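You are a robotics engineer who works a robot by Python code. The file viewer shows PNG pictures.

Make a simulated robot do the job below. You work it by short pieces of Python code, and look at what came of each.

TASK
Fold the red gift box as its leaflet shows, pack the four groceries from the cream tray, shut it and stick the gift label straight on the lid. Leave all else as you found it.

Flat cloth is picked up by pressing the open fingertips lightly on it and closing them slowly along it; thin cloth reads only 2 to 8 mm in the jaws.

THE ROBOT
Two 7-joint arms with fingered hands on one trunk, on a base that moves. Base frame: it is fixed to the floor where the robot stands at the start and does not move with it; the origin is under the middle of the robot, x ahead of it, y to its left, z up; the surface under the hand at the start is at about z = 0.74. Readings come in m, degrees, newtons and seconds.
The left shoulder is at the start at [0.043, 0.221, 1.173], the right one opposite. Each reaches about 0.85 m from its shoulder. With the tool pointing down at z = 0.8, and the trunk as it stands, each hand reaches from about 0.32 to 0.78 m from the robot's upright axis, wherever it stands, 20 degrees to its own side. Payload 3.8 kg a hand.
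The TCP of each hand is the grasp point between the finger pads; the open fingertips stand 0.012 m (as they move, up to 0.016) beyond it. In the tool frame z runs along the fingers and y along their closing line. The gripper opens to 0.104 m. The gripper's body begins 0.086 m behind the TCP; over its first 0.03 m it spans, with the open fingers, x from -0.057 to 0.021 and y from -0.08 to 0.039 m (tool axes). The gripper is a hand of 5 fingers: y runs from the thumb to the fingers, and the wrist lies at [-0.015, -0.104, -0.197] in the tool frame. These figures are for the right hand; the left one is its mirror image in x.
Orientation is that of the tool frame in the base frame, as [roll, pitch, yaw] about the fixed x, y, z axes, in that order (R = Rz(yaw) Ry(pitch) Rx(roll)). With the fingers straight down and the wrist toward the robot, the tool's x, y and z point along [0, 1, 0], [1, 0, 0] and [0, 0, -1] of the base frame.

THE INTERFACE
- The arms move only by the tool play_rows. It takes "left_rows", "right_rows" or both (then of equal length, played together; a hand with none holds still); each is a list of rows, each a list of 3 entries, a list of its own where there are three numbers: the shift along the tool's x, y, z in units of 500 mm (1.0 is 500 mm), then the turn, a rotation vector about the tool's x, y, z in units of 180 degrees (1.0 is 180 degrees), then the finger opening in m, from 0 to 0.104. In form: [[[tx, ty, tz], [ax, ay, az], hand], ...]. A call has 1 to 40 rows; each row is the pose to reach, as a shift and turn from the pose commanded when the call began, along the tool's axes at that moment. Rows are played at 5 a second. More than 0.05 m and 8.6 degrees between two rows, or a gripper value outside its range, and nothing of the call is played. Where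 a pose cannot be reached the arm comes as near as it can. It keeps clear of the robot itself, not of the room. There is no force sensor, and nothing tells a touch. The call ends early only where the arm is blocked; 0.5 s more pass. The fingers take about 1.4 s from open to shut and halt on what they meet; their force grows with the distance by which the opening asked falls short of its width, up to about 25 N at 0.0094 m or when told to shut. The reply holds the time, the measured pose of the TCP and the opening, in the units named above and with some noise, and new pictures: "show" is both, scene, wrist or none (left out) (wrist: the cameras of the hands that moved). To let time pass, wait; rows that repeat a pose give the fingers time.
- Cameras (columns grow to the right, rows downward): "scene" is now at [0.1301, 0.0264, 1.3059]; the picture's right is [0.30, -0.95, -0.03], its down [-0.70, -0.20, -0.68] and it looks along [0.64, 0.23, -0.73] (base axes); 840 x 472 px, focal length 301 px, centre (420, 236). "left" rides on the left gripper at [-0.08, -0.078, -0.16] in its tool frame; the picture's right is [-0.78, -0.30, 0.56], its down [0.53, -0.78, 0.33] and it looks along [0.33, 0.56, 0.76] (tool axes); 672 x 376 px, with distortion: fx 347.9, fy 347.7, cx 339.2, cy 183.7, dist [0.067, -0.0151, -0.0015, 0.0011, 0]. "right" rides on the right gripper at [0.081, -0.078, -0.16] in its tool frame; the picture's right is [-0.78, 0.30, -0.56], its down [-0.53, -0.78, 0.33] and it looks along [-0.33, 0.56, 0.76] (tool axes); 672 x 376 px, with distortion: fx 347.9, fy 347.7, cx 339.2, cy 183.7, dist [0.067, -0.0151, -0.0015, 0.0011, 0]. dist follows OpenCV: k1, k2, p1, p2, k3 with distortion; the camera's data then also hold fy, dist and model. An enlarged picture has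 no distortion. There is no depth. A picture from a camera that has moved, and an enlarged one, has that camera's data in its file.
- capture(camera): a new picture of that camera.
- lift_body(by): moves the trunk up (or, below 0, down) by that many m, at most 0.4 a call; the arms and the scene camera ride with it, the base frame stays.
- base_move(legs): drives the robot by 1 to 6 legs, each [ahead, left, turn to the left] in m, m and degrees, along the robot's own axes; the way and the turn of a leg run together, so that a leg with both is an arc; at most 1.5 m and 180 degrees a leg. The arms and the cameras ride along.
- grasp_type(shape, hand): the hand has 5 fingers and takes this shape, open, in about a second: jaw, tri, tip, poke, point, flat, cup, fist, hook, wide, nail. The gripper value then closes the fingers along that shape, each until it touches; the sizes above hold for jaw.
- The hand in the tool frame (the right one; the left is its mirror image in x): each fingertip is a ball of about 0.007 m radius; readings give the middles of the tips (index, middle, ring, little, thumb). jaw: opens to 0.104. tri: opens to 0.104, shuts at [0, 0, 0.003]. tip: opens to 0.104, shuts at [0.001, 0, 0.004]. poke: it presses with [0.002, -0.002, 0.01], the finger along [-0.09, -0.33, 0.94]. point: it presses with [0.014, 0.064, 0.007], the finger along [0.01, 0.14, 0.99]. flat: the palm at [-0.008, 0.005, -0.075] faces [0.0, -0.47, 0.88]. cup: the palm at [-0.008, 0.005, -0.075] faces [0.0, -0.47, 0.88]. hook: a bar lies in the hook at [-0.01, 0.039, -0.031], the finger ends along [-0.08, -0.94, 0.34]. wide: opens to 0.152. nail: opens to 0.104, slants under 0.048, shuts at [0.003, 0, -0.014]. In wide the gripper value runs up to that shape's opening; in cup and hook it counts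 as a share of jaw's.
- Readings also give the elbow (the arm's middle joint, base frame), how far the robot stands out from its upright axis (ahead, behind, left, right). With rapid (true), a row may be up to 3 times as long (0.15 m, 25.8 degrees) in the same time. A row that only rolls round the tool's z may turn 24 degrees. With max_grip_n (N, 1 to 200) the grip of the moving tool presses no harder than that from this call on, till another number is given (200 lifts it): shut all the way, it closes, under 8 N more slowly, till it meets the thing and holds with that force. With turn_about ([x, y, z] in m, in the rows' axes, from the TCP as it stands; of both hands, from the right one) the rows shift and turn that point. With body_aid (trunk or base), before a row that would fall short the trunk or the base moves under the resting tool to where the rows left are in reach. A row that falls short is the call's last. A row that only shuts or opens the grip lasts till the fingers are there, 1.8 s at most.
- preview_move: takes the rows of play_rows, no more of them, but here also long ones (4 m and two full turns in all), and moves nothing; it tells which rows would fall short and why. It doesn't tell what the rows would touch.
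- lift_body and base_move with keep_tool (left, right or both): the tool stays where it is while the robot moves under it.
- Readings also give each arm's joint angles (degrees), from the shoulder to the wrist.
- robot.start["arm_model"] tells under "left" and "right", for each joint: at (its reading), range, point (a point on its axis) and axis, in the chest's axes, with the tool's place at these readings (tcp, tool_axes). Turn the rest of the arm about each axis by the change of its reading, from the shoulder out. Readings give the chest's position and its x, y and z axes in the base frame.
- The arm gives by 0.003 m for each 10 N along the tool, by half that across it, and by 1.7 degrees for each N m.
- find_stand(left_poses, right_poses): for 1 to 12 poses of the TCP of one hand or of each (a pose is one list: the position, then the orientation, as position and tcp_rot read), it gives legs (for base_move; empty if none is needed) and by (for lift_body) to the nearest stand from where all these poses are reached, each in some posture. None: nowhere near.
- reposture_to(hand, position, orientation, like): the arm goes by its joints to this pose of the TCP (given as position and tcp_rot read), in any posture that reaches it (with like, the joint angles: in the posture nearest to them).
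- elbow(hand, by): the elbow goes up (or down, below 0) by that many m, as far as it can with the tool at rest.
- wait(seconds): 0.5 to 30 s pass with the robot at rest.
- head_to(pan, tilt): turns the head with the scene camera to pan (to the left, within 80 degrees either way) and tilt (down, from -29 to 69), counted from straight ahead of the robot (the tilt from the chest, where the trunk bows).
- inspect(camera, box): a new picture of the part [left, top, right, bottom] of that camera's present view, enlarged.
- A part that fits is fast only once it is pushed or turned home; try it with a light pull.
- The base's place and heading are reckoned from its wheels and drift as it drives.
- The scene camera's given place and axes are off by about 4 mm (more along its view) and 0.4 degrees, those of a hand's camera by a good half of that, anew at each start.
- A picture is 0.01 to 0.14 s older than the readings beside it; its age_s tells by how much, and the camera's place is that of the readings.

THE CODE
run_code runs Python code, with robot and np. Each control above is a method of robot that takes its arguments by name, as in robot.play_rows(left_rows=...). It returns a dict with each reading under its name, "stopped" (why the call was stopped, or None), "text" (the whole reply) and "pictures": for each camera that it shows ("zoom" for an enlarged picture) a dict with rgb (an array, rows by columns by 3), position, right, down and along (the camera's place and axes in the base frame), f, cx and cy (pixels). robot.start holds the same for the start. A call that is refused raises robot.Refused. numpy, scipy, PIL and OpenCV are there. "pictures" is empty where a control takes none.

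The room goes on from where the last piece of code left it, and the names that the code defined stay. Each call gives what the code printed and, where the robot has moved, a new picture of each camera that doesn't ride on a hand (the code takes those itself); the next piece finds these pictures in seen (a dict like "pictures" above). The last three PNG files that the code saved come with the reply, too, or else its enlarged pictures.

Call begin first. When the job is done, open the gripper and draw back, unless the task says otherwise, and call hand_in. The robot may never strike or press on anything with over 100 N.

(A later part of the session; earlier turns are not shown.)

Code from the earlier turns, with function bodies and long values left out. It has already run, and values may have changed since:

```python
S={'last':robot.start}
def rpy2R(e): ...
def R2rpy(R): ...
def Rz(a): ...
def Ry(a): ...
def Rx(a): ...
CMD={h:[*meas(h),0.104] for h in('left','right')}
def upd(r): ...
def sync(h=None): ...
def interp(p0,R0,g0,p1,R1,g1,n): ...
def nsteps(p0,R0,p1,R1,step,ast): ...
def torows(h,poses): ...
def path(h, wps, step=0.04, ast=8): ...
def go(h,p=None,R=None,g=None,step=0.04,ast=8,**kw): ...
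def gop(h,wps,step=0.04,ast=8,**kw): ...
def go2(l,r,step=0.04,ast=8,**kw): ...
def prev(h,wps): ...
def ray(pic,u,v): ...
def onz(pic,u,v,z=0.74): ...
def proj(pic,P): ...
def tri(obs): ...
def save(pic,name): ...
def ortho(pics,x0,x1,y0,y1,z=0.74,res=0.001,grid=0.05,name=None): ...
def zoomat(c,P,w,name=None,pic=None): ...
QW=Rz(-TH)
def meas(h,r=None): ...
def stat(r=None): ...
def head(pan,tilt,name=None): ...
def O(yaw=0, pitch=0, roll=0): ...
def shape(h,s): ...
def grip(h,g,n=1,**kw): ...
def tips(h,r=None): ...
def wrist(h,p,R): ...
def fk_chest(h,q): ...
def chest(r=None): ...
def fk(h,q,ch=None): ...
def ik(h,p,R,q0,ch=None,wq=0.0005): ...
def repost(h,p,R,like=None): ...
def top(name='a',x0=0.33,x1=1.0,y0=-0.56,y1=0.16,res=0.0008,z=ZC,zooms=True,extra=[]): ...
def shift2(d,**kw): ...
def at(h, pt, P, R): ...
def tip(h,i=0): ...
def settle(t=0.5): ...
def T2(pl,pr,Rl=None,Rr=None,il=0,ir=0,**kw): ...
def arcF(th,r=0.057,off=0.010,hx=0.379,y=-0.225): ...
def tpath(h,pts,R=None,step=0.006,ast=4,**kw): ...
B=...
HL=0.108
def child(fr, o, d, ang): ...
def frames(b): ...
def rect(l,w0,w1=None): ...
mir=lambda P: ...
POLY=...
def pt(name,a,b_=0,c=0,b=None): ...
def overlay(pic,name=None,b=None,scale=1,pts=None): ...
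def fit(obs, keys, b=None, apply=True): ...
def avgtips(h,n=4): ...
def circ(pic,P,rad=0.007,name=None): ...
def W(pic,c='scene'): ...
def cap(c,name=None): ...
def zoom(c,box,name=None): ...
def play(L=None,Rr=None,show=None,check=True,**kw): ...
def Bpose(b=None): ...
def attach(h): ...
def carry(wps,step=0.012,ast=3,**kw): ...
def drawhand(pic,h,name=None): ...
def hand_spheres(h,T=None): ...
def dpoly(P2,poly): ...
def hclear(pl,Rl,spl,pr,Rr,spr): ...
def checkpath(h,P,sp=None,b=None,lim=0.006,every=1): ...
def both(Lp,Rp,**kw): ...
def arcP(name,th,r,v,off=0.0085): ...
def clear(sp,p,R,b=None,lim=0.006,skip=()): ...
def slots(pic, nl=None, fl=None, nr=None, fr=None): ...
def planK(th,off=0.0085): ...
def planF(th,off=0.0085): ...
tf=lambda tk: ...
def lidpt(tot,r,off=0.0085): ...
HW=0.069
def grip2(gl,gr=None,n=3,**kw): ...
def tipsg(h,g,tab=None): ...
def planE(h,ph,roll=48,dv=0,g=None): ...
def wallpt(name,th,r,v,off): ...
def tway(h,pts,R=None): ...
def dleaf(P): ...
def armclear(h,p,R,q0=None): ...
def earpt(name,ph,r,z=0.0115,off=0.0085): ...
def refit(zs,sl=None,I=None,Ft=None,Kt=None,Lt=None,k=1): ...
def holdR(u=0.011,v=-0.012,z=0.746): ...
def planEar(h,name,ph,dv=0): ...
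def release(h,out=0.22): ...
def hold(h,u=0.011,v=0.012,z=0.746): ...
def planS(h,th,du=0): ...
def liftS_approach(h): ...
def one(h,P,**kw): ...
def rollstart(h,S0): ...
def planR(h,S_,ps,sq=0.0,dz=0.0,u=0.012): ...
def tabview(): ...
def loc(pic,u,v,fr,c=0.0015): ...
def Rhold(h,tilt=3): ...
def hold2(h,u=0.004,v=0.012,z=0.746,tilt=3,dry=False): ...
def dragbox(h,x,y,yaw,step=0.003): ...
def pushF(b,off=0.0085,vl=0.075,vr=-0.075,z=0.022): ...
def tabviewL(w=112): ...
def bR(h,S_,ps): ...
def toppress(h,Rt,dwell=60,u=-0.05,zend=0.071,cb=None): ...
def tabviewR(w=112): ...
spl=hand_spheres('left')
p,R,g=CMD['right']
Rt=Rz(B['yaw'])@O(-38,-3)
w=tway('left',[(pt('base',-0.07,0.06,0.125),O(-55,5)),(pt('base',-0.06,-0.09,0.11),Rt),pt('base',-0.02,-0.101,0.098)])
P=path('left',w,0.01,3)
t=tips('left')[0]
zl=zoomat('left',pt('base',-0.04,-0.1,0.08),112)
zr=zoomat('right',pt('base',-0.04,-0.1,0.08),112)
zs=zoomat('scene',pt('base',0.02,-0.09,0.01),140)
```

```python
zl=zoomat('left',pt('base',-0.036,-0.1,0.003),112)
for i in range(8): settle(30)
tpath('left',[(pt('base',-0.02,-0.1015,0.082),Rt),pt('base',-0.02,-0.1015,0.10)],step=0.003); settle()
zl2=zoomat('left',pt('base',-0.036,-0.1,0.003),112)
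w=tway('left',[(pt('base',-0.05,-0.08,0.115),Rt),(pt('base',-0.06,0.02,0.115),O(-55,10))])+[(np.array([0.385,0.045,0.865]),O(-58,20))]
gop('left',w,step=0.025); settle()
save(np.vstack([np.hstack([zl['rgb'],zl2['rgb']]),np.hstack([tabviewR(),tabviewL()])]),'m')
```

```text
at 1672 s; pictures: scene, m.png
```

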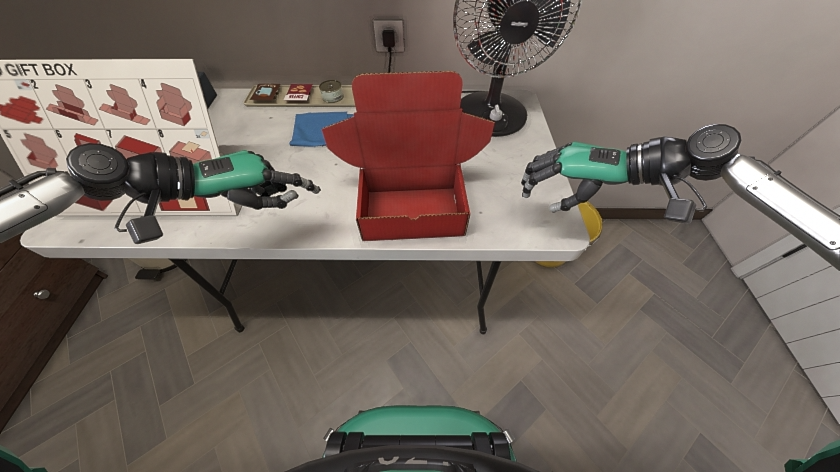

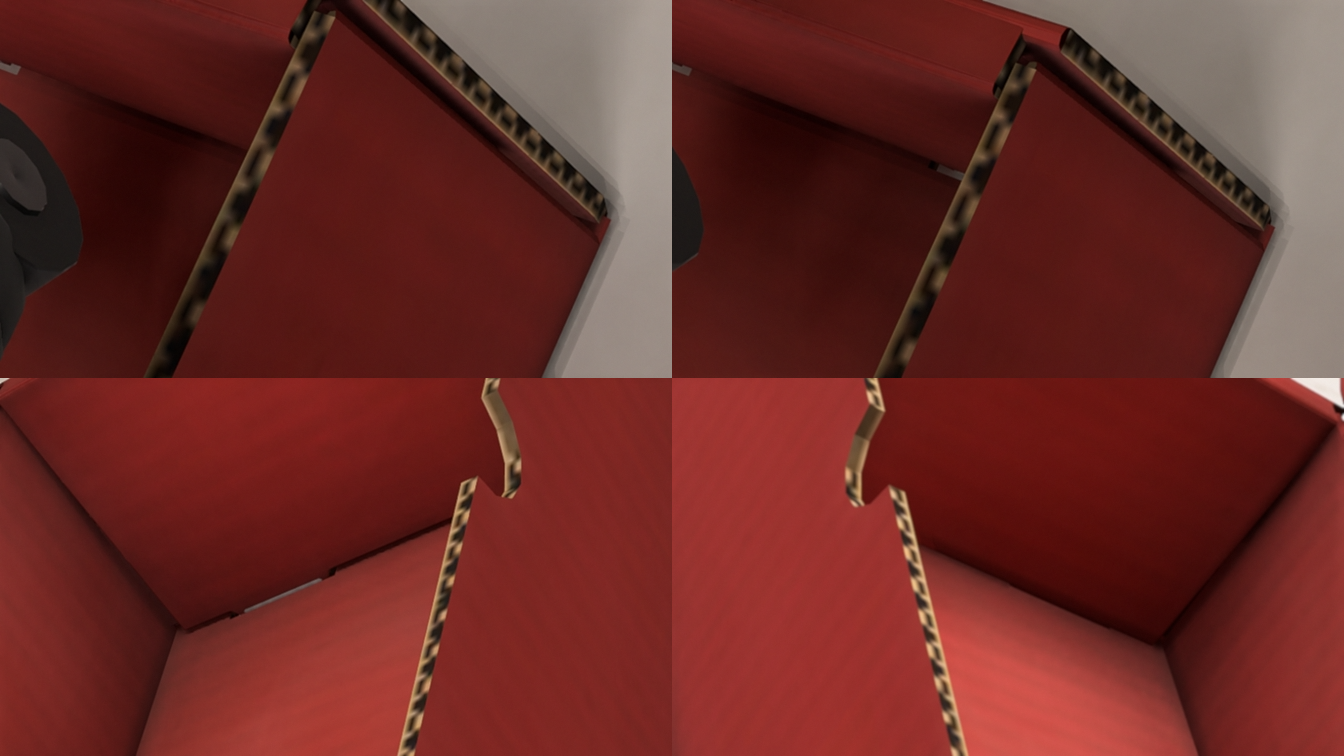

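```python
s0=cap('scene')
print(onz(s0,240,331,0),onz(s0,483,333,0),onz(s0,420,406,0.25))
print({k:v for k,v in S['last'].items() if k not in('pictures','text')})
```

```text
[0.4247 0.568  0.    ] [ 0.4164 -0.4554  0.    ] [ 0.1275 -0.1907  0.25  ]
{'stopped': None, 'clock': 1672.4, 'left_position': [0.3606, 0.1385, 0.8633], 'left_tcp_rot': [160.2, -0.1, 46.4], 'left_grip_width': 0.0958, 'left_shape': 'point', 'left_fingertips': [[-0.014, 0.0614, 0.0], [0.01, -0.0067, -0.0568], [0.0244, -0.0101, -0.062], [0.0372, -0.0102, -0.0668], [-0.0181, 0.0311, -0.0263]], 'left_joint angles': [27.9, 74.6, -34.7, 107.3, 117.3, -38.4, -57.5], 'left_elbow': [-0.0746, 0.3017, 1.0691], 'right_position': [0.4956, -0.2987, 0.8593], 'right_tcp_rot': [159.7, 0.2, 170.6], 'right_grip_width': 0.0428, 'right_shape': 'jaw', 'right_fingertips': [[0.0058, 0.0278, 0.0042], [-0.0106, 0.0284, 0.0039], [-0.0282, 0.0281, -0.0008], [-0.0433, 0.0299, -0.0126], [-0.0001, -0.0291, 0.0023]], 'right_joint angles': [32.6, 62.3, -32.1, 97.2, 113.0, -52.9, -62.9], 'right_elbow': [0.1962, -0.6298, 1.027], 'trunk travel left (down, up)': [-0.23, 0.226], 'robot x, y, heading': [-0.0484, -0.2061, 14.2], 'stands out': [0.567, 0.381, 0.57, 0.547], 'chest position': [-0.0395, -0.2059, 1.1555], 'chest axes': [[0.9599, 0.2453, -0.1355], [-0.2476, 0.9689, -0.0001], [0.1312, 0.0337, 0.9908]], 'head pan, tilt': [0.0, 48.0]}
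at 1672 s; pictures: none, as the robot has not moved
```

```python
def rob():
    x,y,hd=S['last']['robot x, y, heading']; p=QW@np.array([x,y,0]); return np.array([p[0],p[1],hd-14.3])
print(rob())
r=rob()
wl=[(np.array([r[0]+0.42,r[1]+0.16,0.88]),O(-35,30)),(np.array([r[0]+0.40,r[1]+0.07,0.88]),O(-30,35))]
wr=[(np.array([r[0]+0.36,r[1]-0.30,0.86]),O(45,25)),(np.array([r[0]+0.24,r[1]-0.36,0.82]),O(15,30))]
for h,w in(('left',wl),('right',wr)):
    q=S['last'][h+'_joint angles']
    for p,R,g in path(h,w,0.06,12):
        q,e,a=ik(h,p,R,q); 
    print(h,q.round(),e,a,np.round(fk(h,q)[2][3],2),robot.preview_move(**{h+'_rows':torows(h,path(h,w))})['text'][:200])
```

```text
[-0.0978 -0.1878 -0.1   ]
left [-18.  25. -15. 143.  15. -38.   1.] 0.000199016473324214 0.00010929009870439052 [-0.14  0.15  0.9 ] every row is in reach
left fingertips at the last pose, as now bent (base frame): [[0.366, -0.067, 0.914], [0.286, -0.02, 0.921], [0.285, -0.004, 0.924], [0.286, 0.009, 0.928], [0.325, -0.06, 0.918]]
right [  95.  147. -136.  135.  164.  -18. -119.] 7.512359552256807 3.475849849304397 [-0.28 -0.59  1.14] every row is in reach
right fingertips at the last pose, as now bent (base frame): [[0.295, -0.479, 0.829], [0.303, -0.494, 0.829], [0.31, -0.51, 0.832], [0.314, -0.525, 0.844], [0.254, -0.509, 0.802]
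at 1672 s; pictures: scene
```

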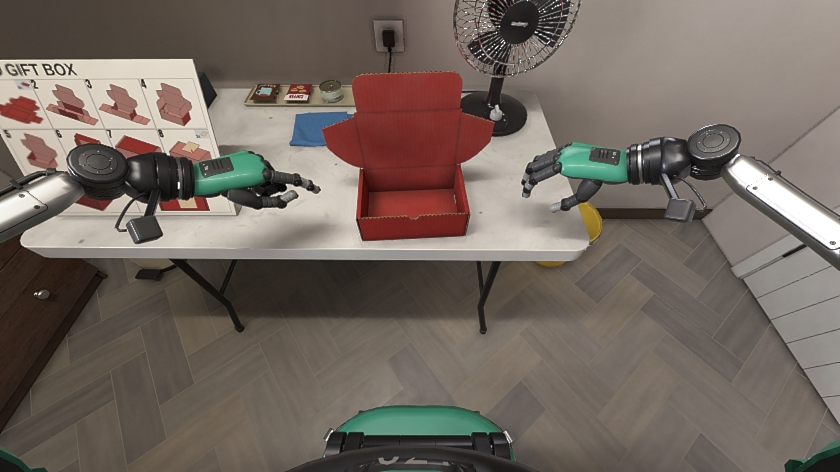

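```python
wl=[(np.array([r[0]+0.45,r[1]+0.19,0.86]),O(-35,25)),(np.array([r[0]+0.43,r[1]+0.14,0.84]),O(-20,25))]
wr=[(np.array([r[0]+0.40,r[1]-0.30,0.84]),O(45,20)),(np.array([r[0]+0.30,r[1]-0.34,0.72]),O(20,20)),(np.array([r[0]+0.14,r[1]-0.36,0.62]),O(5,15))]
for h,w in(('left',wl),('right',wr)):
    q=S['last'][h+'_joint angles']
    for p,R,g in path(h,w,0.06,12):
        q,e,a=ik(h,p,R,q); 
    print(h,q.round(),e,a,np.round(fk(h,q)[2][3],2),robot.preview_move(**{h+'_rows':torows(h,path(h,w))})['text'][:30])
gop('left',wl,step=0.03); gop('right',wr,step=0.035); settle(); stat(); print(S['last']['stands out'])
```

```text
left [-14.  30.  -9. 138.  14. -46.  12.] 0.00020239256036725276 0.0001287579750595112 [-0.12  0.17  0.9 ] every row is in reach
left fin
right [  88.  127. -147.  124.  164.   -0. -110.] 65.74493859637035 17.996513490956797 [-0.21 -0.65  1.15] every row is in reach
right fi
left [ 0.3313 -0.0476  0.8394] [ -0.1 -24.7 -19.9] g 0.0958 err mm [-0.9  0.2 -0.6] ang 0.3 J [0.5, 59.8, -28.9, 137.0, -1.2, -42.8, 53.4] elb [-0.05  0.28  0.99]
right [ 0.0446 -0.5498  0.6172] [  0.3 -15.2   5.3] g 0.0428 err mm [ 2.4 -2.1 -2.8] ang 0.5 J [-55.2, 0.1, 28.9, 107.9, 108.6, -32.1, -100.9] elb [-0.3  -0.43  1.  ]
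t 1679.0 stopped None chest [-0.09  -0.19   1.159]
[0.49, 0.381, 0.543, 0.435]
at 1679 s; pictures: scene
```

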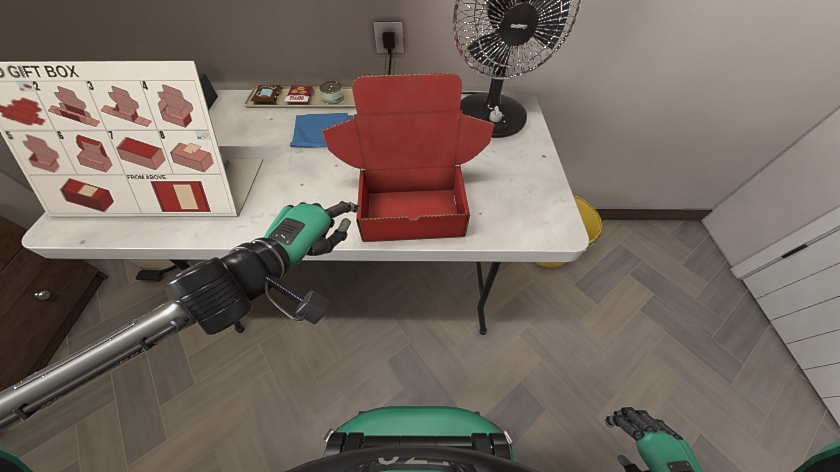

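```python
def drive(x,y,order='yx',hd=0):
    r=rob(); d=Rz(-r[2])@np.array([x-r[0],y-r[1],0]); dh=hd-r[2]
    if abs(dh)<0.7: dh=0
    legs={'yx':[[0,d[1],0],[d[0],0,0]],'xy':[[d[0],0,0],[0,d[1],0]],'d':[[d[0],d[1],0]]}[order]
    if dh: legs=legs+[[0,0,dh]]
    legs=[[float(v) for v in l] for l in legs if abs(l[0])+abs(l[1])>0.004 or l[2]]
    if legs:
        rr=upd(robot.base_move(legs=legs))
        if rr['stopped']: print('STOPPED',rr['stopped'])
    settle(); sync(); print('robot',np.round(rob(),3))
drive(0.10,-0.03)
hp=head(5,40)
zt=zoomat('scene',np.array([0.92,0.14,0.77]),220,'zt'); print(S['last']['stands out'])
```

```text
robot [ 0.099 -0.031 -0.3  ]
[0.49, 0.371, 0.543, 0.432]
at 1684 s; pictures: scene, zt.png
```

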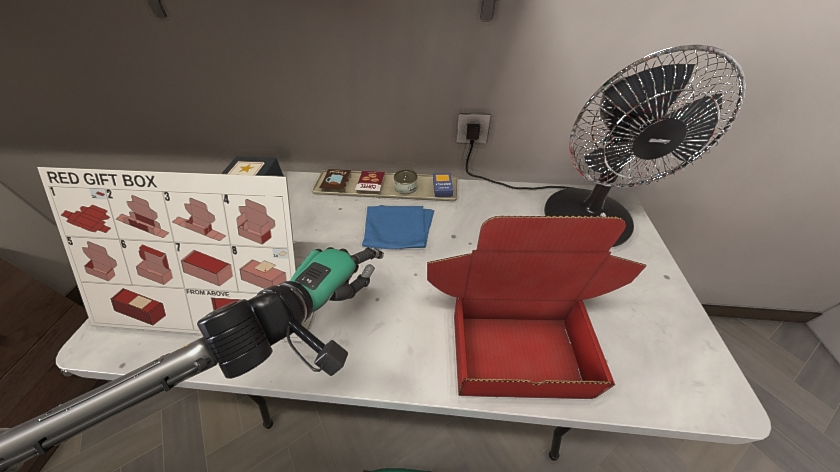

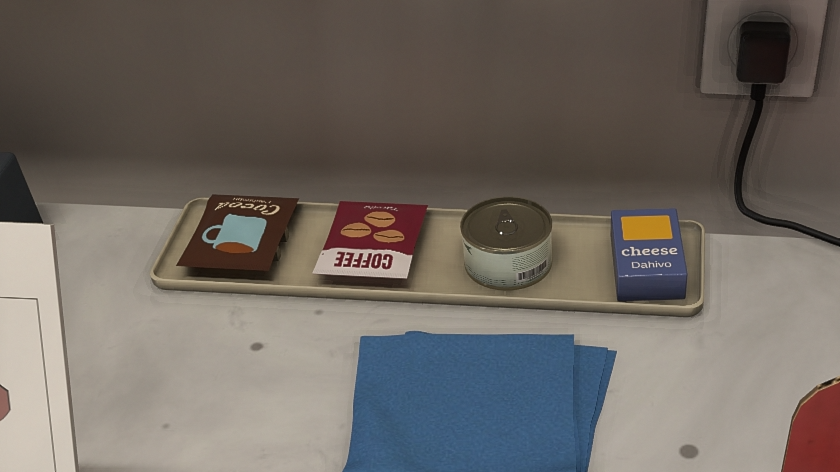

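```python
zs=zoomat('scene',pt('base',0,0,0.08),300,'zs'); overlay(zs,'ov')
def armsph(h,q):
    pts=fk(h,q)[2]
    up=np.linspace(pts[1],pts[3],8); fo=np.linspace(pts[3],pts[5],10)
    return np.vstack([np.c_[up,np.full(8,0.05)],np.c_[fo,np.interp(np.arange(10),[0,2,9],[0.065,0.04,0.04])],[[*pts[3],0.07]]])
def dbox(P,b=None):
    f=frames(b or B); ds=[]
    for k,poly in POLY.items():
        O_,ex,ey,n=f[k]; Q=P-O_; ds.append(np.hypot(dpoly(np.stack([Q@ex,Q@ey],1),poly),np.maximum(np.abs(Q@n)-0.0015,0)))
    return np.min(ds,0)
def armchk(h,wps,step=0.04,q=None,verbose=True):
    q=S['last'][h+'_joint angles'] if q is None else q; sp=hand_spheres(h); out=[]
    for p,R,g in path(h,wps,step,10):
        q,e,a=ik(h,p,R,q); A=armsph(h,q); Hs=np.c_[p+sp[:,:3]@R.T,sp[:,3]]
        out.append([*p,e,1000*(dleaf(A[:,:3])-A[:,3]).min(),1000*(dleaf(Hs[:,:3])-Hs[:,3]).min(),1000*(dbox(A[:,:3])-A[:,3]).min(),1000*(dbox(Hs[:,:3])-Hs[:,3]).min()])
    out=np.array(out)
    if verbose: print('ikerr %.1f  leaf arm %.0f hand %.0f  box arm %.0f hand %.0f'%(out[:,3].max(),*out[:,4:].min(0)),'q',q.round(),'elb',np.round(fk(h,q)[2][3],2))
    return out
w=[(np.array([0.62,0.13,0.87]),O(-5,28)),(np.array([0.78,0.13,0.88]),O(0,30))]
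armchk('left',w); print(robot.preview_move(left_rows=torows('left',path('left',w)))['text'][:200])
```

```text
ikerr 0.0  leaf arm 21 hand 16  box arm 136 hand 58 q [ 40.  28. -36.  93.  -2. -50.  45.] elb [0.31 0.31 0.94]
every row is in reach
left fingertips at the last pose, as now bent (base frame): [[0.78, 0.317, 0.911], [0.688, 0.319, 0.926], [0.68, 0.332, 0.929], [0.674, 0.343, 0.933], [0.741, 0.303, 0.919]]
at 1684 s; pictures: scene, zs.png, ov.png
```

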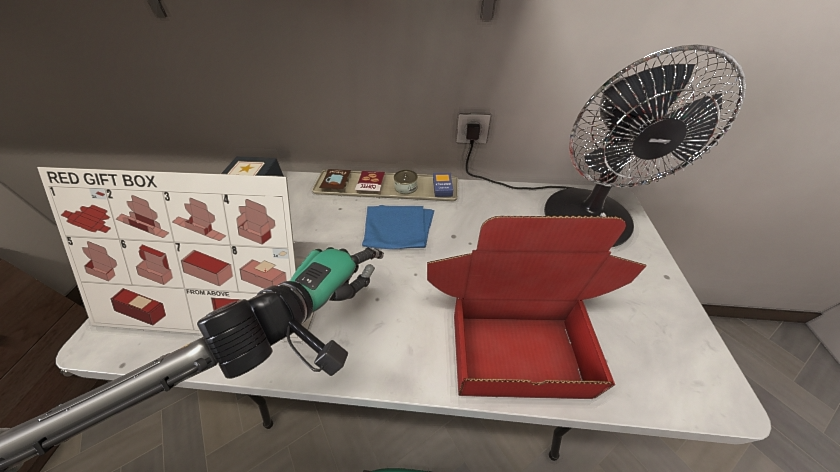

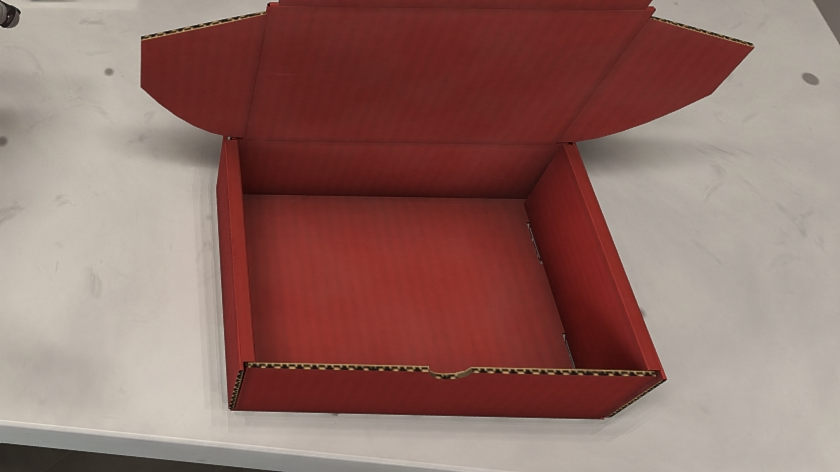

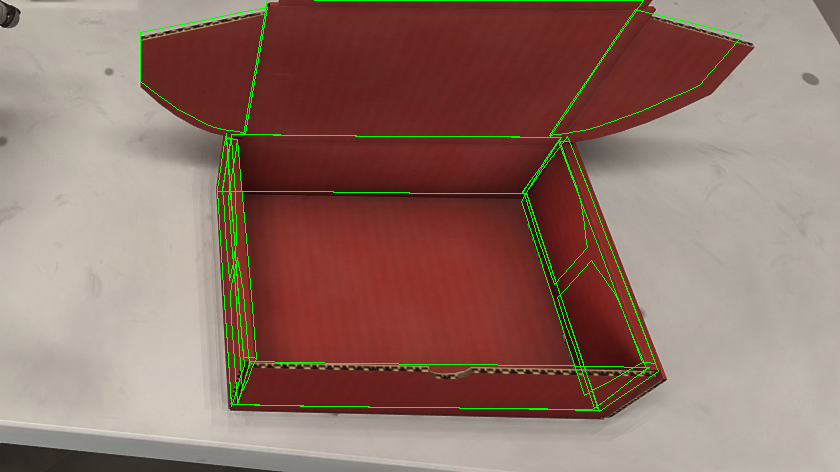

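```python
rr=upd(robot.base_move(legs=[[0,-0.11,0]],keep_tool='left')); print(rr['stopped']); settle(); sync(); print(rob()); stat()
w=[(np.array([0.62,0.11,0.87]),O(0,28)),(np.array([0.78,0.12,0.88]),O(5,30))]
armchk('left',w); print(robot.preview_move(left_rows=torows('left',path('left',w)))['text'][:200])
```

```text
None
[ 0.0949 -0.1406 -0.2   ]
left [0.5289 0.1083 0.8381] [  0.  -24.8 -20.1] g 0.0958 err mm [0. 0. 0.] ang 0.0 J [-42.1, 76.3, 14.9, 132.9, -1.5, -21.2, 67.7] elb [0.12 0.37 1.1 ]
right [ 0.2387 -0.502   0.6181] [  0.1 -15.2   4.5] g 0.0428 err mm [0. 0. 0.] ang 0.0 J [-55.4, -0.4, 28.8, 108.2, 108.4, -31.6, -101.0] elb [-0.11 -0.37  1.  ]
t 1687.4 stopped None chest [ 0.106 -0.141  1.159]
ikerr 0.0  leaf arm 50 hand 43  box arm 109 hand 41 q [-66. 137.  40.  93.   5. -41. 122.] elb [0.37 0.26 1.2 ]
every row is in reach
left fingertips at the last pose, as now bent (base frame): [[0.782, 0.313, 0.911], [0.691, 0.307, 0.926], [0.681, 0.319, 0.929], [0.675, 0.33, 0.933], [0.745, 0.296, 0.919]]
at 1687 s; pictures: scene
```

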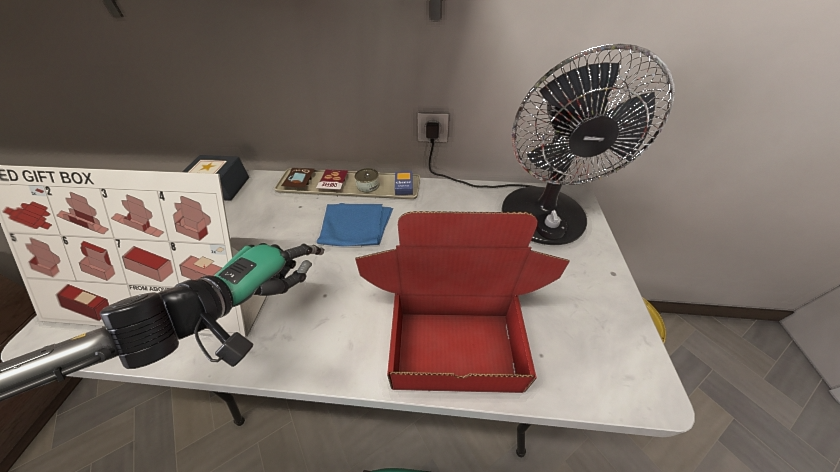

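```python
shape('left','jaw')
gop('left',[(np.array([0.62,0.11,0.87]),O(0,28))],step=0.025); settle(); stat()
gop('left',[(np.array([0.70,0.11,0.875]),O(3,28))],step=0.025); settle(); stat()
la=cap('left','la'); zt=zoomat('scene',np.array([0.92,0.14,0.77]),220,'zt')
```

```text
jaw 0.0956 [[-0.0061, 0.0584, 0.002], [0.0118, 0.0551, 0.0041], [0.0273, 0.0503, 0.0018], [0.0442, 0.0455, -0.0134], [-0.0019, -0.0531, 0.0051]]
left [0.6203 0.1099 0.8693] [ -0.2 -28.2  -0.2] g 0.0942 err mm [ 0.3 -0.1 -0.7] ang 0.4 J [7.3, 60.7, -21.5, 126.8, 0.2, -48.5, 63.0] elb [0.18 0.33 1.  ]
right [ 0.2379 -0.5012  0.6183] [  0.1 -15.2   4.5] g 0.0428 err mm [-0.8  0.8  0.2] ang 0.0 J [-55.4, -0.4, 28.8, 108.2, 108.4, -31.6, -101.0] elb [-0.11 -0.37  1.  ]
t 1690.4 stopped None chest [ 0.107 -0.141  1.159]
left [0.701  0.1087 0.8752] [ -0.1 -28.2   2.9] g 0.0942 err mm [ 1.  -1.3  0.2] ang 0.3 J [26.1, 48.9, -30.0, 111.2, 4.2, -50.5, 53.7] elb [0.24 0.29 0.97]
right [ 0.2379 -0.5012  0.6183] [  0.1 -15.2   4.5] g 0.0428 err mm [-0.8  0.8  0.2] ang 0.0 J [-55.3, -0.4, 28.8, 108.2, 108.4, -31.6, -101.0] elb [-0.11 -0.37  1.  ]
t 1692.1 stopped None chest [ 0.106 -0.141  1.159]
at 1692 s; pictures: scene, la.png, zt.png
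```

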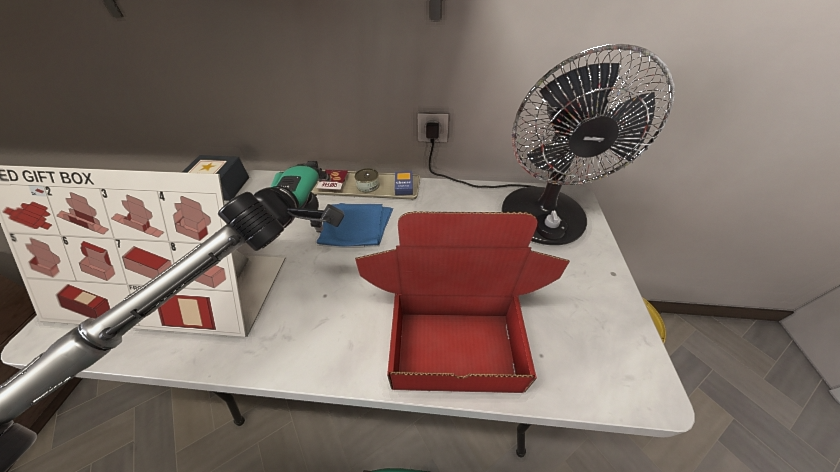

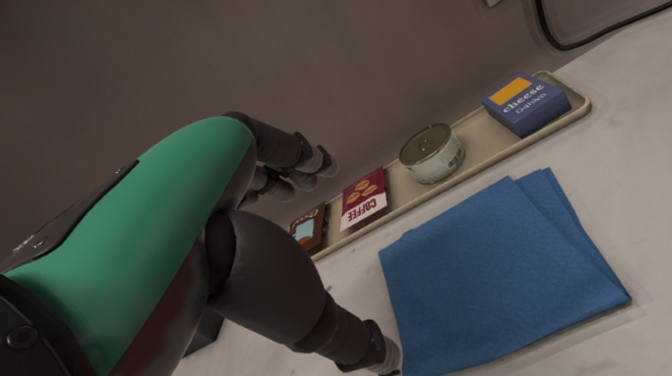

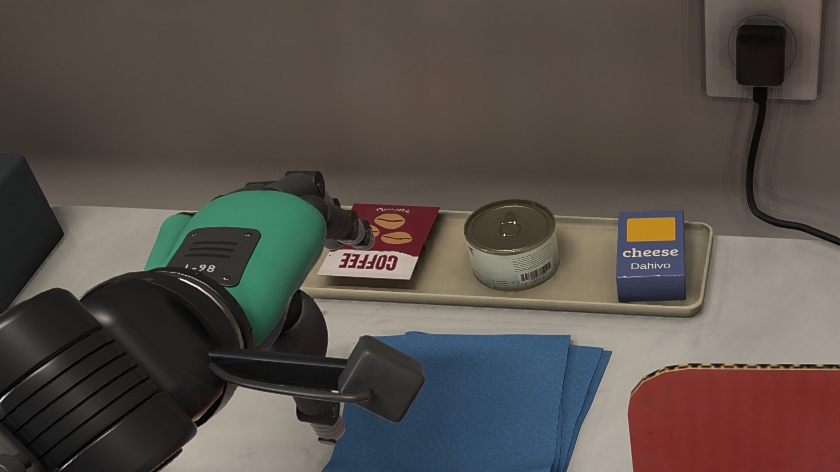

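```python
def armnow(h):
    q=S['last'][h+'_joint angles']; A=armsph(h,q); p,R=meas(h); sp=hand_spheres(h); Hs=np.c_[p+sp[:,:3]@R.T,sp[:,3]]
    print('leaf arm %.0f hand %.0f  box arm %.0f hand %.0f'%tuple(1000*(f(X[:,:3])-X[:,3]).min() for f in(dleaf,dbox) for X in(A,Hs)))
armnow('left')
A1=zoomat('left',np.array([0.92,0.04,0.76]),240,'A1'); A2=zoomat('left',np.array([0.92,0.22,0.76]),200,'A2')
S1=zoomat('scene',np.array([0.92,0.05,0.76]),140,'S1')
```

```text
leaf arm 85 hand 58  box arm 107 hand 43
at 1692 s; pictures: A1.png, A2.png, S1.png
```

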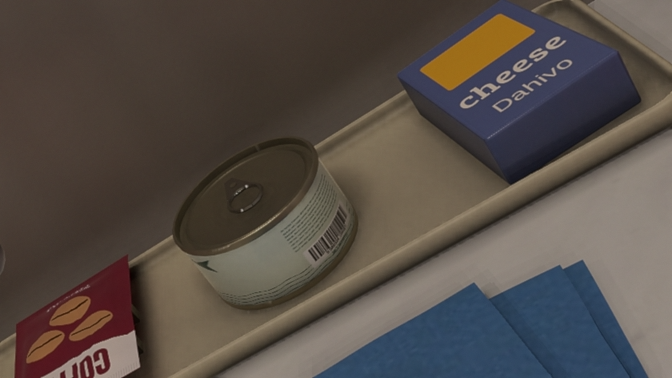

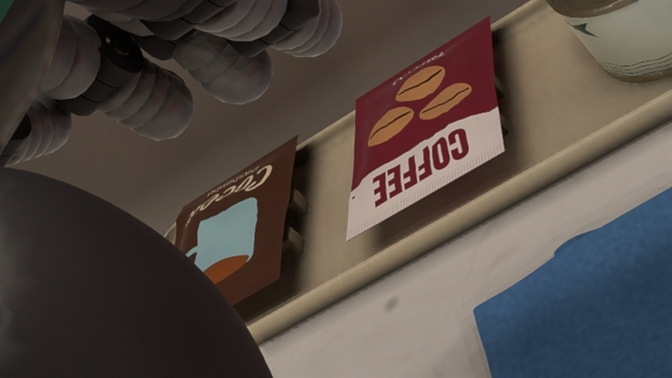

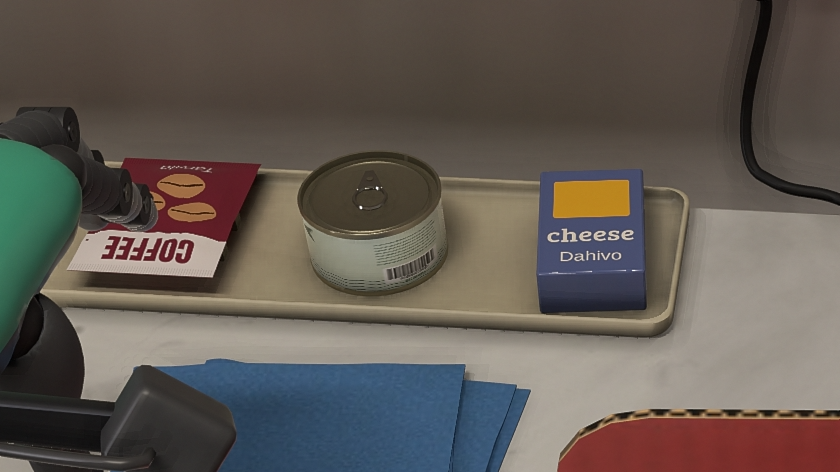

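```python
w=[(np.array([0.77,0.13,0.83]),O(22,35))]
armchk('left',w); gop('left',w,step=0.02,ast=5); settle(); armnow('left'); stat()
lb=cap('left','lb')
B1=zoomat('left',np.array([0.92,0.19,0.76]),170,'B1'); B2=zoomat('left',np.array([0.92,0.29,0.76]),150,'B2')
```

```text
ikerr 0.0  leaf arm 82 hand 67  box arm 53 hand 38 q [ 32.  29. -33.  88. -27. -54.  70.] elb [0.28 0.21 0.93]
leaf arm 85 hand 92  box arm 53 hand 39
left [0.7707 0.1293 0.8319] [  0.  -35.   21.7] g 0.0942 err mm [ 0.7 -0.7  1.9] ang 0.3 J [31.5, 27.9, -31.0, 88.5, -26.9, -53.5, 67.8] elb [0.28 0.2  0.92]
right [ 0.2379 -0.5012  0.6183] [  0.1 -15.2   4.5] g 0.0428 err mm [-0.8  0.8  0.2] ang 0.0 J [-55.3, -0.4, 28.8, 108.2, 108.4, -31.6, -101.0] elb [-0.1  -0.37  1.  ]
t 1694.1 stopped None chest [ 0.106 -0.141  1.159]
at 1694 s; pictures: scene, lb.png, B1.png, B2.png
```

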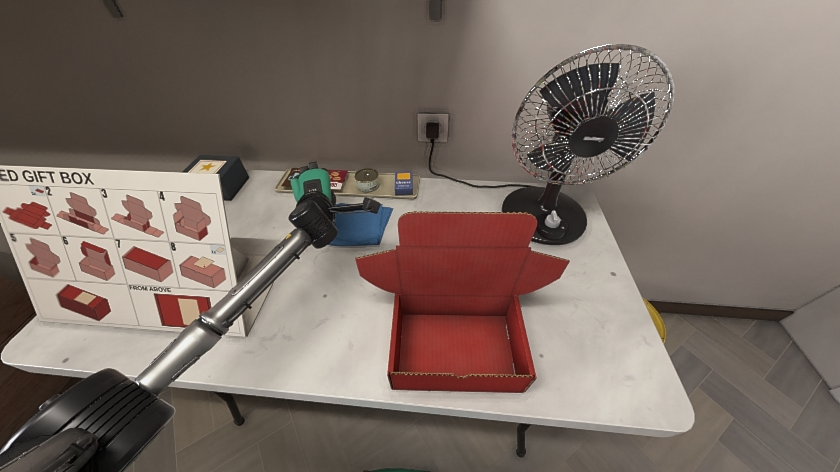

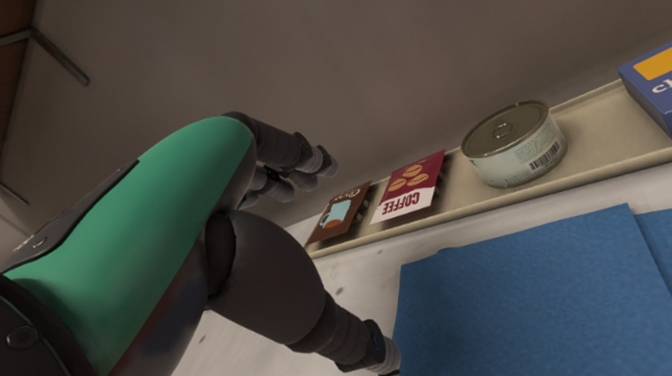

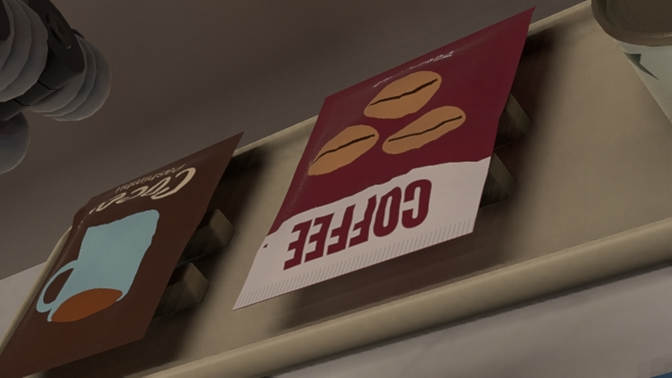

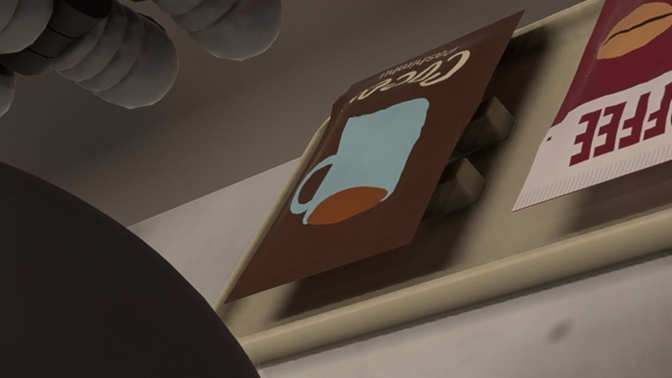

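```python
T={}
for n,o in dict(
 cof_fr=[(A2,489,15),(B1,536,6),(S1,261,164)],cof_nr=[(A2,504,150),(B1,472,232),(S1,212,277)],cof_nl=[(A2,346,240),(B1,233,309),(S1,66,269)],cof_fl=[(A2,357,98),(B1,326,97),(S1,124,158)],
 coc_fr=[(A2,297,135),(B2,524,10)],coc_nr=[(A2,279,280),(B2,410,243)],coc_fl=[(A2,183,208),(B2,332,105)],
 ch_fl=[(A1,398,75),(S1,541,171),(lb,617,67)],ch_nl=[(A1,487,139),(S1,537,276)],ch_nr=[(A1,617,52),(S1,645,274)],ch_bnl=[(A1,510,183),(S1,541,312)],ch_bnr=[(A1,641,100),(S1,646,309)],
 can=[(A1,246,196),(S1,370,193),(lb,505,128)],rib1=[(A2,306,203),(B2,514,119)],rib2=[(A2,304,239),(B2,485,181)]).items():
    X,e=tri(o); T[n]=X; print(n,np.round(X,4),e)
print('cocoa nl',onz(B2,225,302,T['coc_nr'][2]))
zc=T['can'][2]
for uv in ((298,200),(442,187),(372,152),(365,237)): print(np.round(onz(S1,*uv,zc),4))
print('tray',[np.round(onz(S1,*uv,0.750),3) for uv in ((660,327),(690,195),(300,305),(300,171))])
```

```text
cof_fr [0.9744 0.1422 0.7599] [0.9, 0.7, 0.3]
cof_nr [0.8853 0.1439 0.7592] [0.8, 1.0, 0.4]
cof_nl [0.8858 0.2137 0.7599] [0.7, 0.9, 0.3]
cof_fl [0.9731 0.2108 0.7613] [1.1, 0.6, 0.8]
coc_fr [0.9766 0.2452 0.7604] [0.6, 0.6]
coc_nr [0.886  0.2462 0.7599] [0.4, 0.4]
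coc_fl [0.9442 0.2927 0.7754] [2.4, 2.4]
ch_fl [ 0.9637 -0.0013  0.7686] [0.4, 1.0, 0.6]
ch_nl [ 0.8816 -0.0101  0.771 ] [0.1, 0.1]
ch_nr [ 0.89   -0.0584  0.7684] [0.3, 0.3]
ch_bnl [ 0.8845 -0.0097  0.7476] [0.1, 0.1]
ch_bnr [ 0.8901 -0.0583  0.747 ] [0.2, 0.2]
can [0.9333 0.0749 0.7747] [0.5, 1.9, 1.4]
rib1 [0.9505 0.2516 0.744 ] [0.4, 0.4]
rib2 [0.9211 0.2473 0.7473] [0.6, 0.6]
cocoa nl [0.8875 0.3166 0.7599]
[0.9263 0.1101 0.7747]
[0.9408 0.0435 0.7747]
[0.9668 0.0826 0.7747]
[0.9004 0.0726 0.7747]
tray [array([ 0.875, -0.066,  0.75 ]), array([ 0.975, -0.072,  0.75 ]), array([0.879, 0.103, 0.75 ]), array([0.983, 0.126, 0.75 ])]
at 1694 s; pictures: none, as the robot has not moved
```

```python
sA=cap('scene'); 
hp=head(0,69,'down'); hp2=head(10,15,'up'); head(5,45)
print(hp['position'],hp['along'])
print(robot.find_stand(right_poses=[list(map(float,QW.T@np.array([0.931,0.281,0.757])))+list(map(float,R2rpy(QW.T@Ry(-20)@O(90,0))))])['text'][:400])
```

```text
[ 0.2115 -0.143   1.2552] [ 0.2363 -0.0008 -0.9717]
legs: [[0.075, 0.075, 0.0], [0.0, 0.0, 90.0]]
by: -0.2
at 1698 s; pictures: scene, down.png, up.png
```

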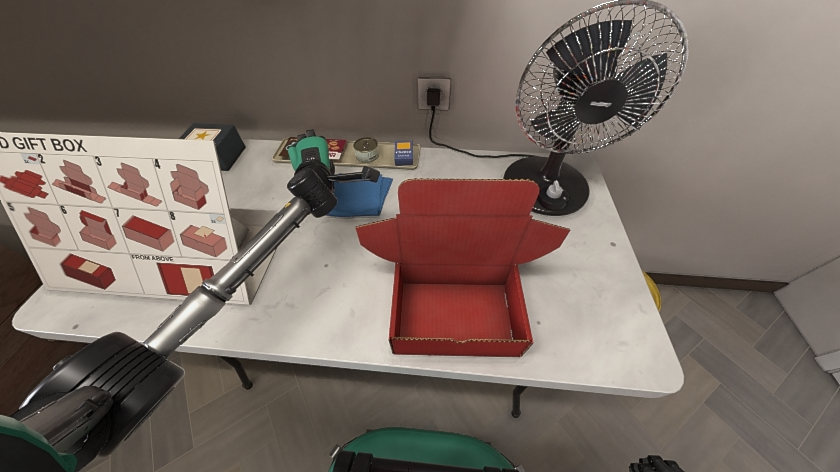

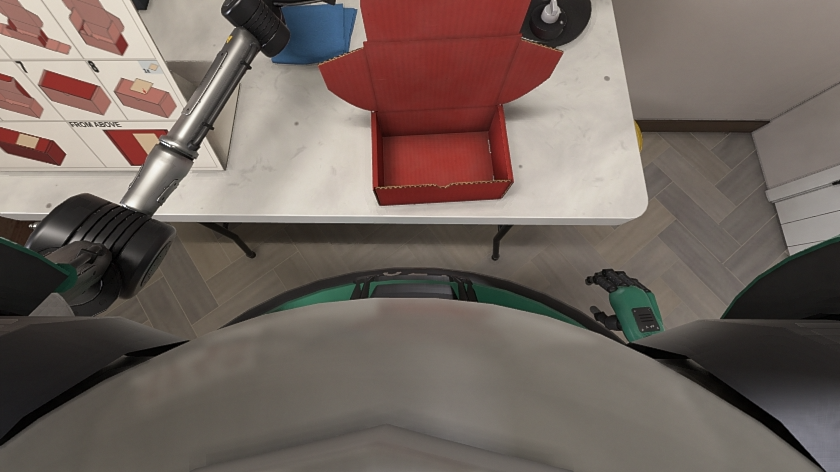

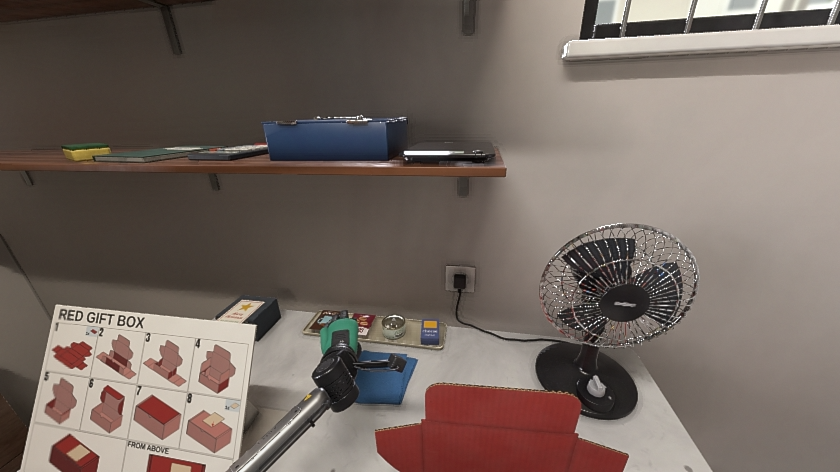

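```python
def shoulder(h): return fk(h,S['last'][h+'_joint angles'])[2][1]
print(shoulder('left'),S['last']['stands out'])
gop('left',[(np.array([0.74,0.10,0.87]),O(10,28))],step=0.02)
rr=upd(robot.lift_body(by=-0.08,keep_tool='left')); print(rr['stopped']); settle(); sync(); stat(); armnow('left')
print(shoulder('left'),S['last']['stands out'],chest())
```

```text
[0.1472 0.0799 1.1544] [0.728, 0.371, 0.422, 0.432]
None
left [0.7411 0.1015 0.8718] [ -0.1 -28.    9.7] g 0.0942 err mm [0. 0. 0.] ang 0.0 J [40.9, 41.4, -26.2, 114.7, 5.8, -68.8, 47.8] elb [0.3  0.26 0.87]
right [ 0.2394 -0.5027  0.5377] [  0.1 -15.3   4.8] g 0.0428 err mm [0. 0. 0.] ang 0.0 J [-44.4, -14.4, 40.7, 108.7, 98.4, -47.2, -101.0] elb [-0.06 -0.31  0.9 ]
t 1702.5 stopped None chest [ 0.136 -0.141  1.075]
leaf arm 77 hand 80  box arm 81 hand 63
[0.1765 0.0794 1.0658] [0.703, 0.371, 0.484, 0.432] (array([ 0.1364, -0.1414,  1.075 ]), array([[ 0.9711,  0.0061,  0.2382],
       [-0.0059,  1.    , -0.0014],
       [-0.2383,  0.    ,  0.9712]]))
at 1702 s; pictures: scene
```

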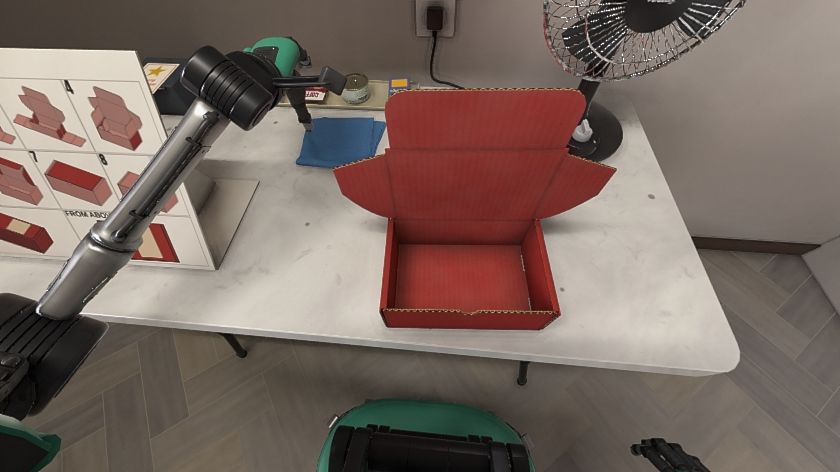

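```python
st=W(robot.start['pictures']['scene']); 
zc_=zoomat('scene',np.array([0.77,0.06,0.745]),200)
a=np.array(ortho([st],0.62,1.0,-0.14,0.26,z=0.745,res=0.0007)); b_=np.array(ortho([cap('scene'),zc_],0.62,1.0,-0.14,0.26,z=0.745,res=0.0007))
save(np.hstack([a,b_]),'m'); save(st,'st')
```

```text
at 1702 s; pictures: m.png, st.png
```

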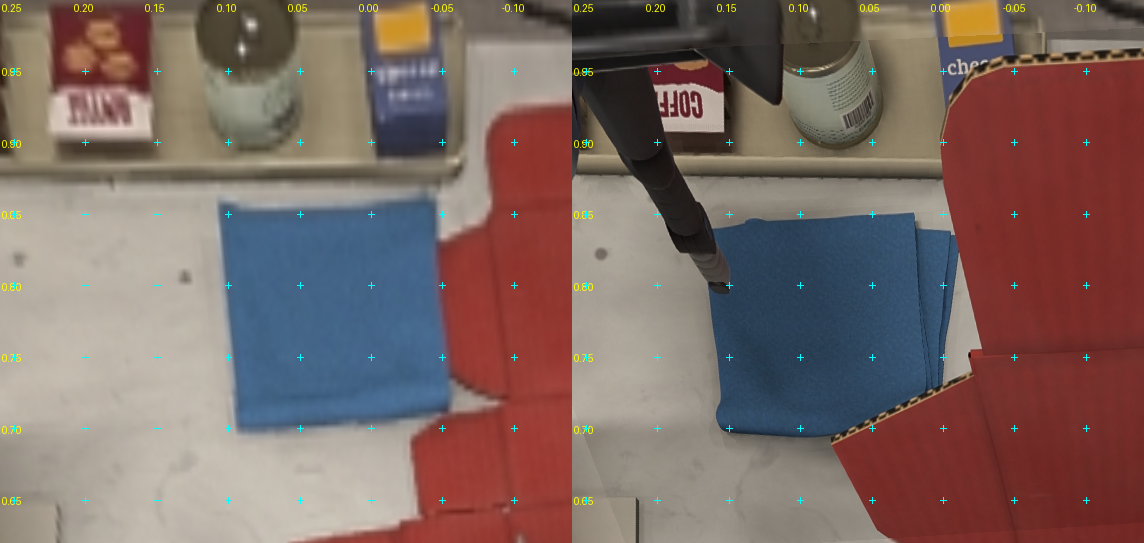

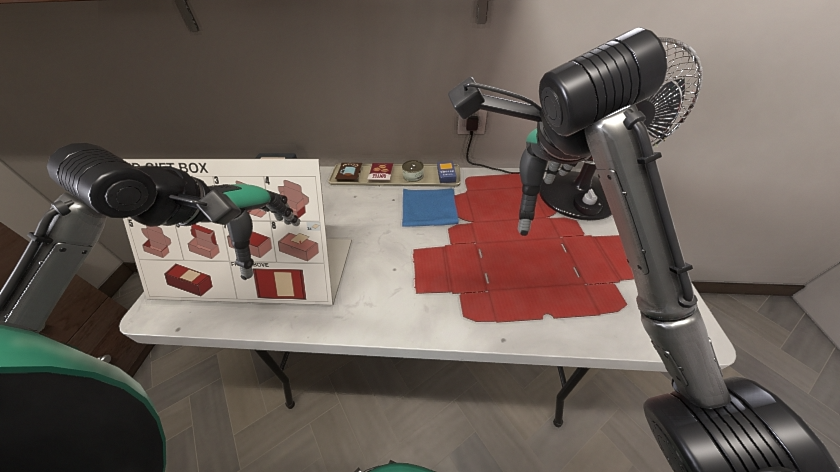

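```python
Rc=O(0,0)
w=[(np.array([0.775,0.06,0.83]),Rc,0.09),(np.array([0.772,0.052,0.775]),)]
armchk('left',w+[(np.array([0.78,-0.012,0.753]),)])
gop('left',w,step=0.02,ast=5); settle(); sync('left'); print(tips('left'))
for z in (0.760,0.756,0.753):
    go('left',[0.772,0.052,z],Rc,step=0.003); settle(); p,R=meas('left'); print(z,np.round((p-CMD['left'][0])*1000,1),np.round(tips('left')[:,2],4))
la=cap('left','la'); armnow('left')
```

```text
ikerr 0.0  leaf arm 50 hand 78  box arm 41 hand 84 q [ 59.  19. -38.  79.  21. -74.  32.] elb [0.39 0.16 0.88]
[[0.8239 0.047  0.7702]
 [0.8237 0.0638 0.7703]
 [0.8245 0.0811 0.774 ]
 [0.8244 0.0959 0.7914]
 [0.7181 0.0518 0.7714]]
0.76 [ 1.4 -0.1 -1.2] [0.755  0.7551 0.7589 0.7763 0.7562]
0.756 [-1.  -0.5 -1.4] [0.7508 0.7509 0.7547 0.7721 0.752 ]
0.753 [ 0.4 -0.8  1.6] [0.7511 0.7513 0.7551 0.7724 0.7516]
leaf arm 49 hand 116  box arm 84 hand 104
at 1710 s; pictures: scene, la.png
```

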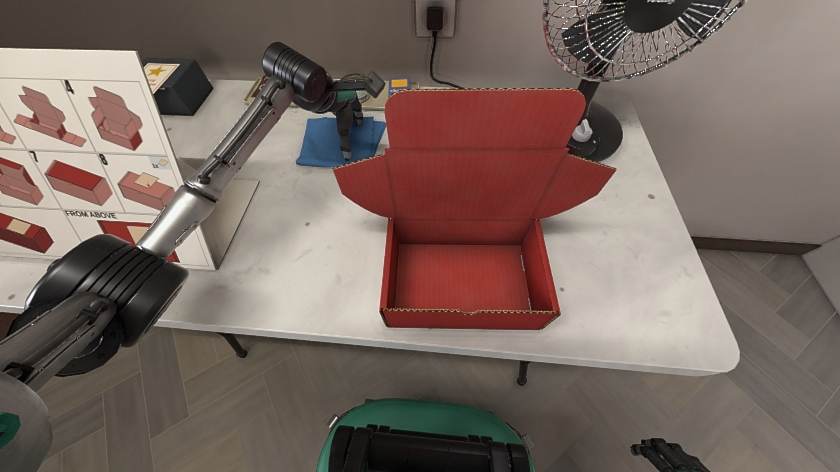

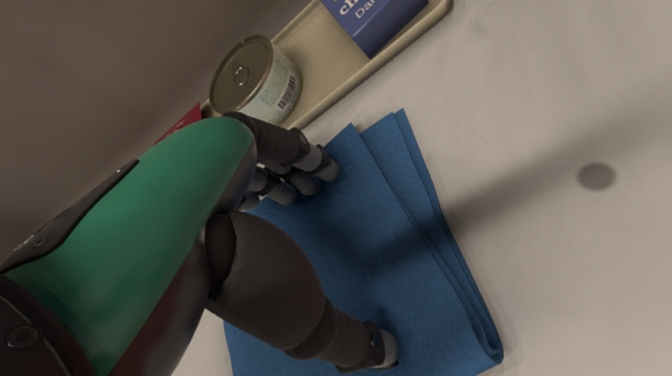

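```python
go('left',[0.776,0.022,0.753],Rc,step=0.003); settle(); la=cap('left','la'); armnow('left')
b_=np.array(ortho([cap('scene'),zoomat('scene',np.array([0.77,0.06,0.745]),200)],0.62,1.0,-0.14,0.26,z=0.745,res=0.0007)); save(np.hstack([a,b_]),'m')
```

```text
leaf arm 66 hand 145  box arm 62 hand 98
at 1713 s; pictures: scene, la.png, m.png
```

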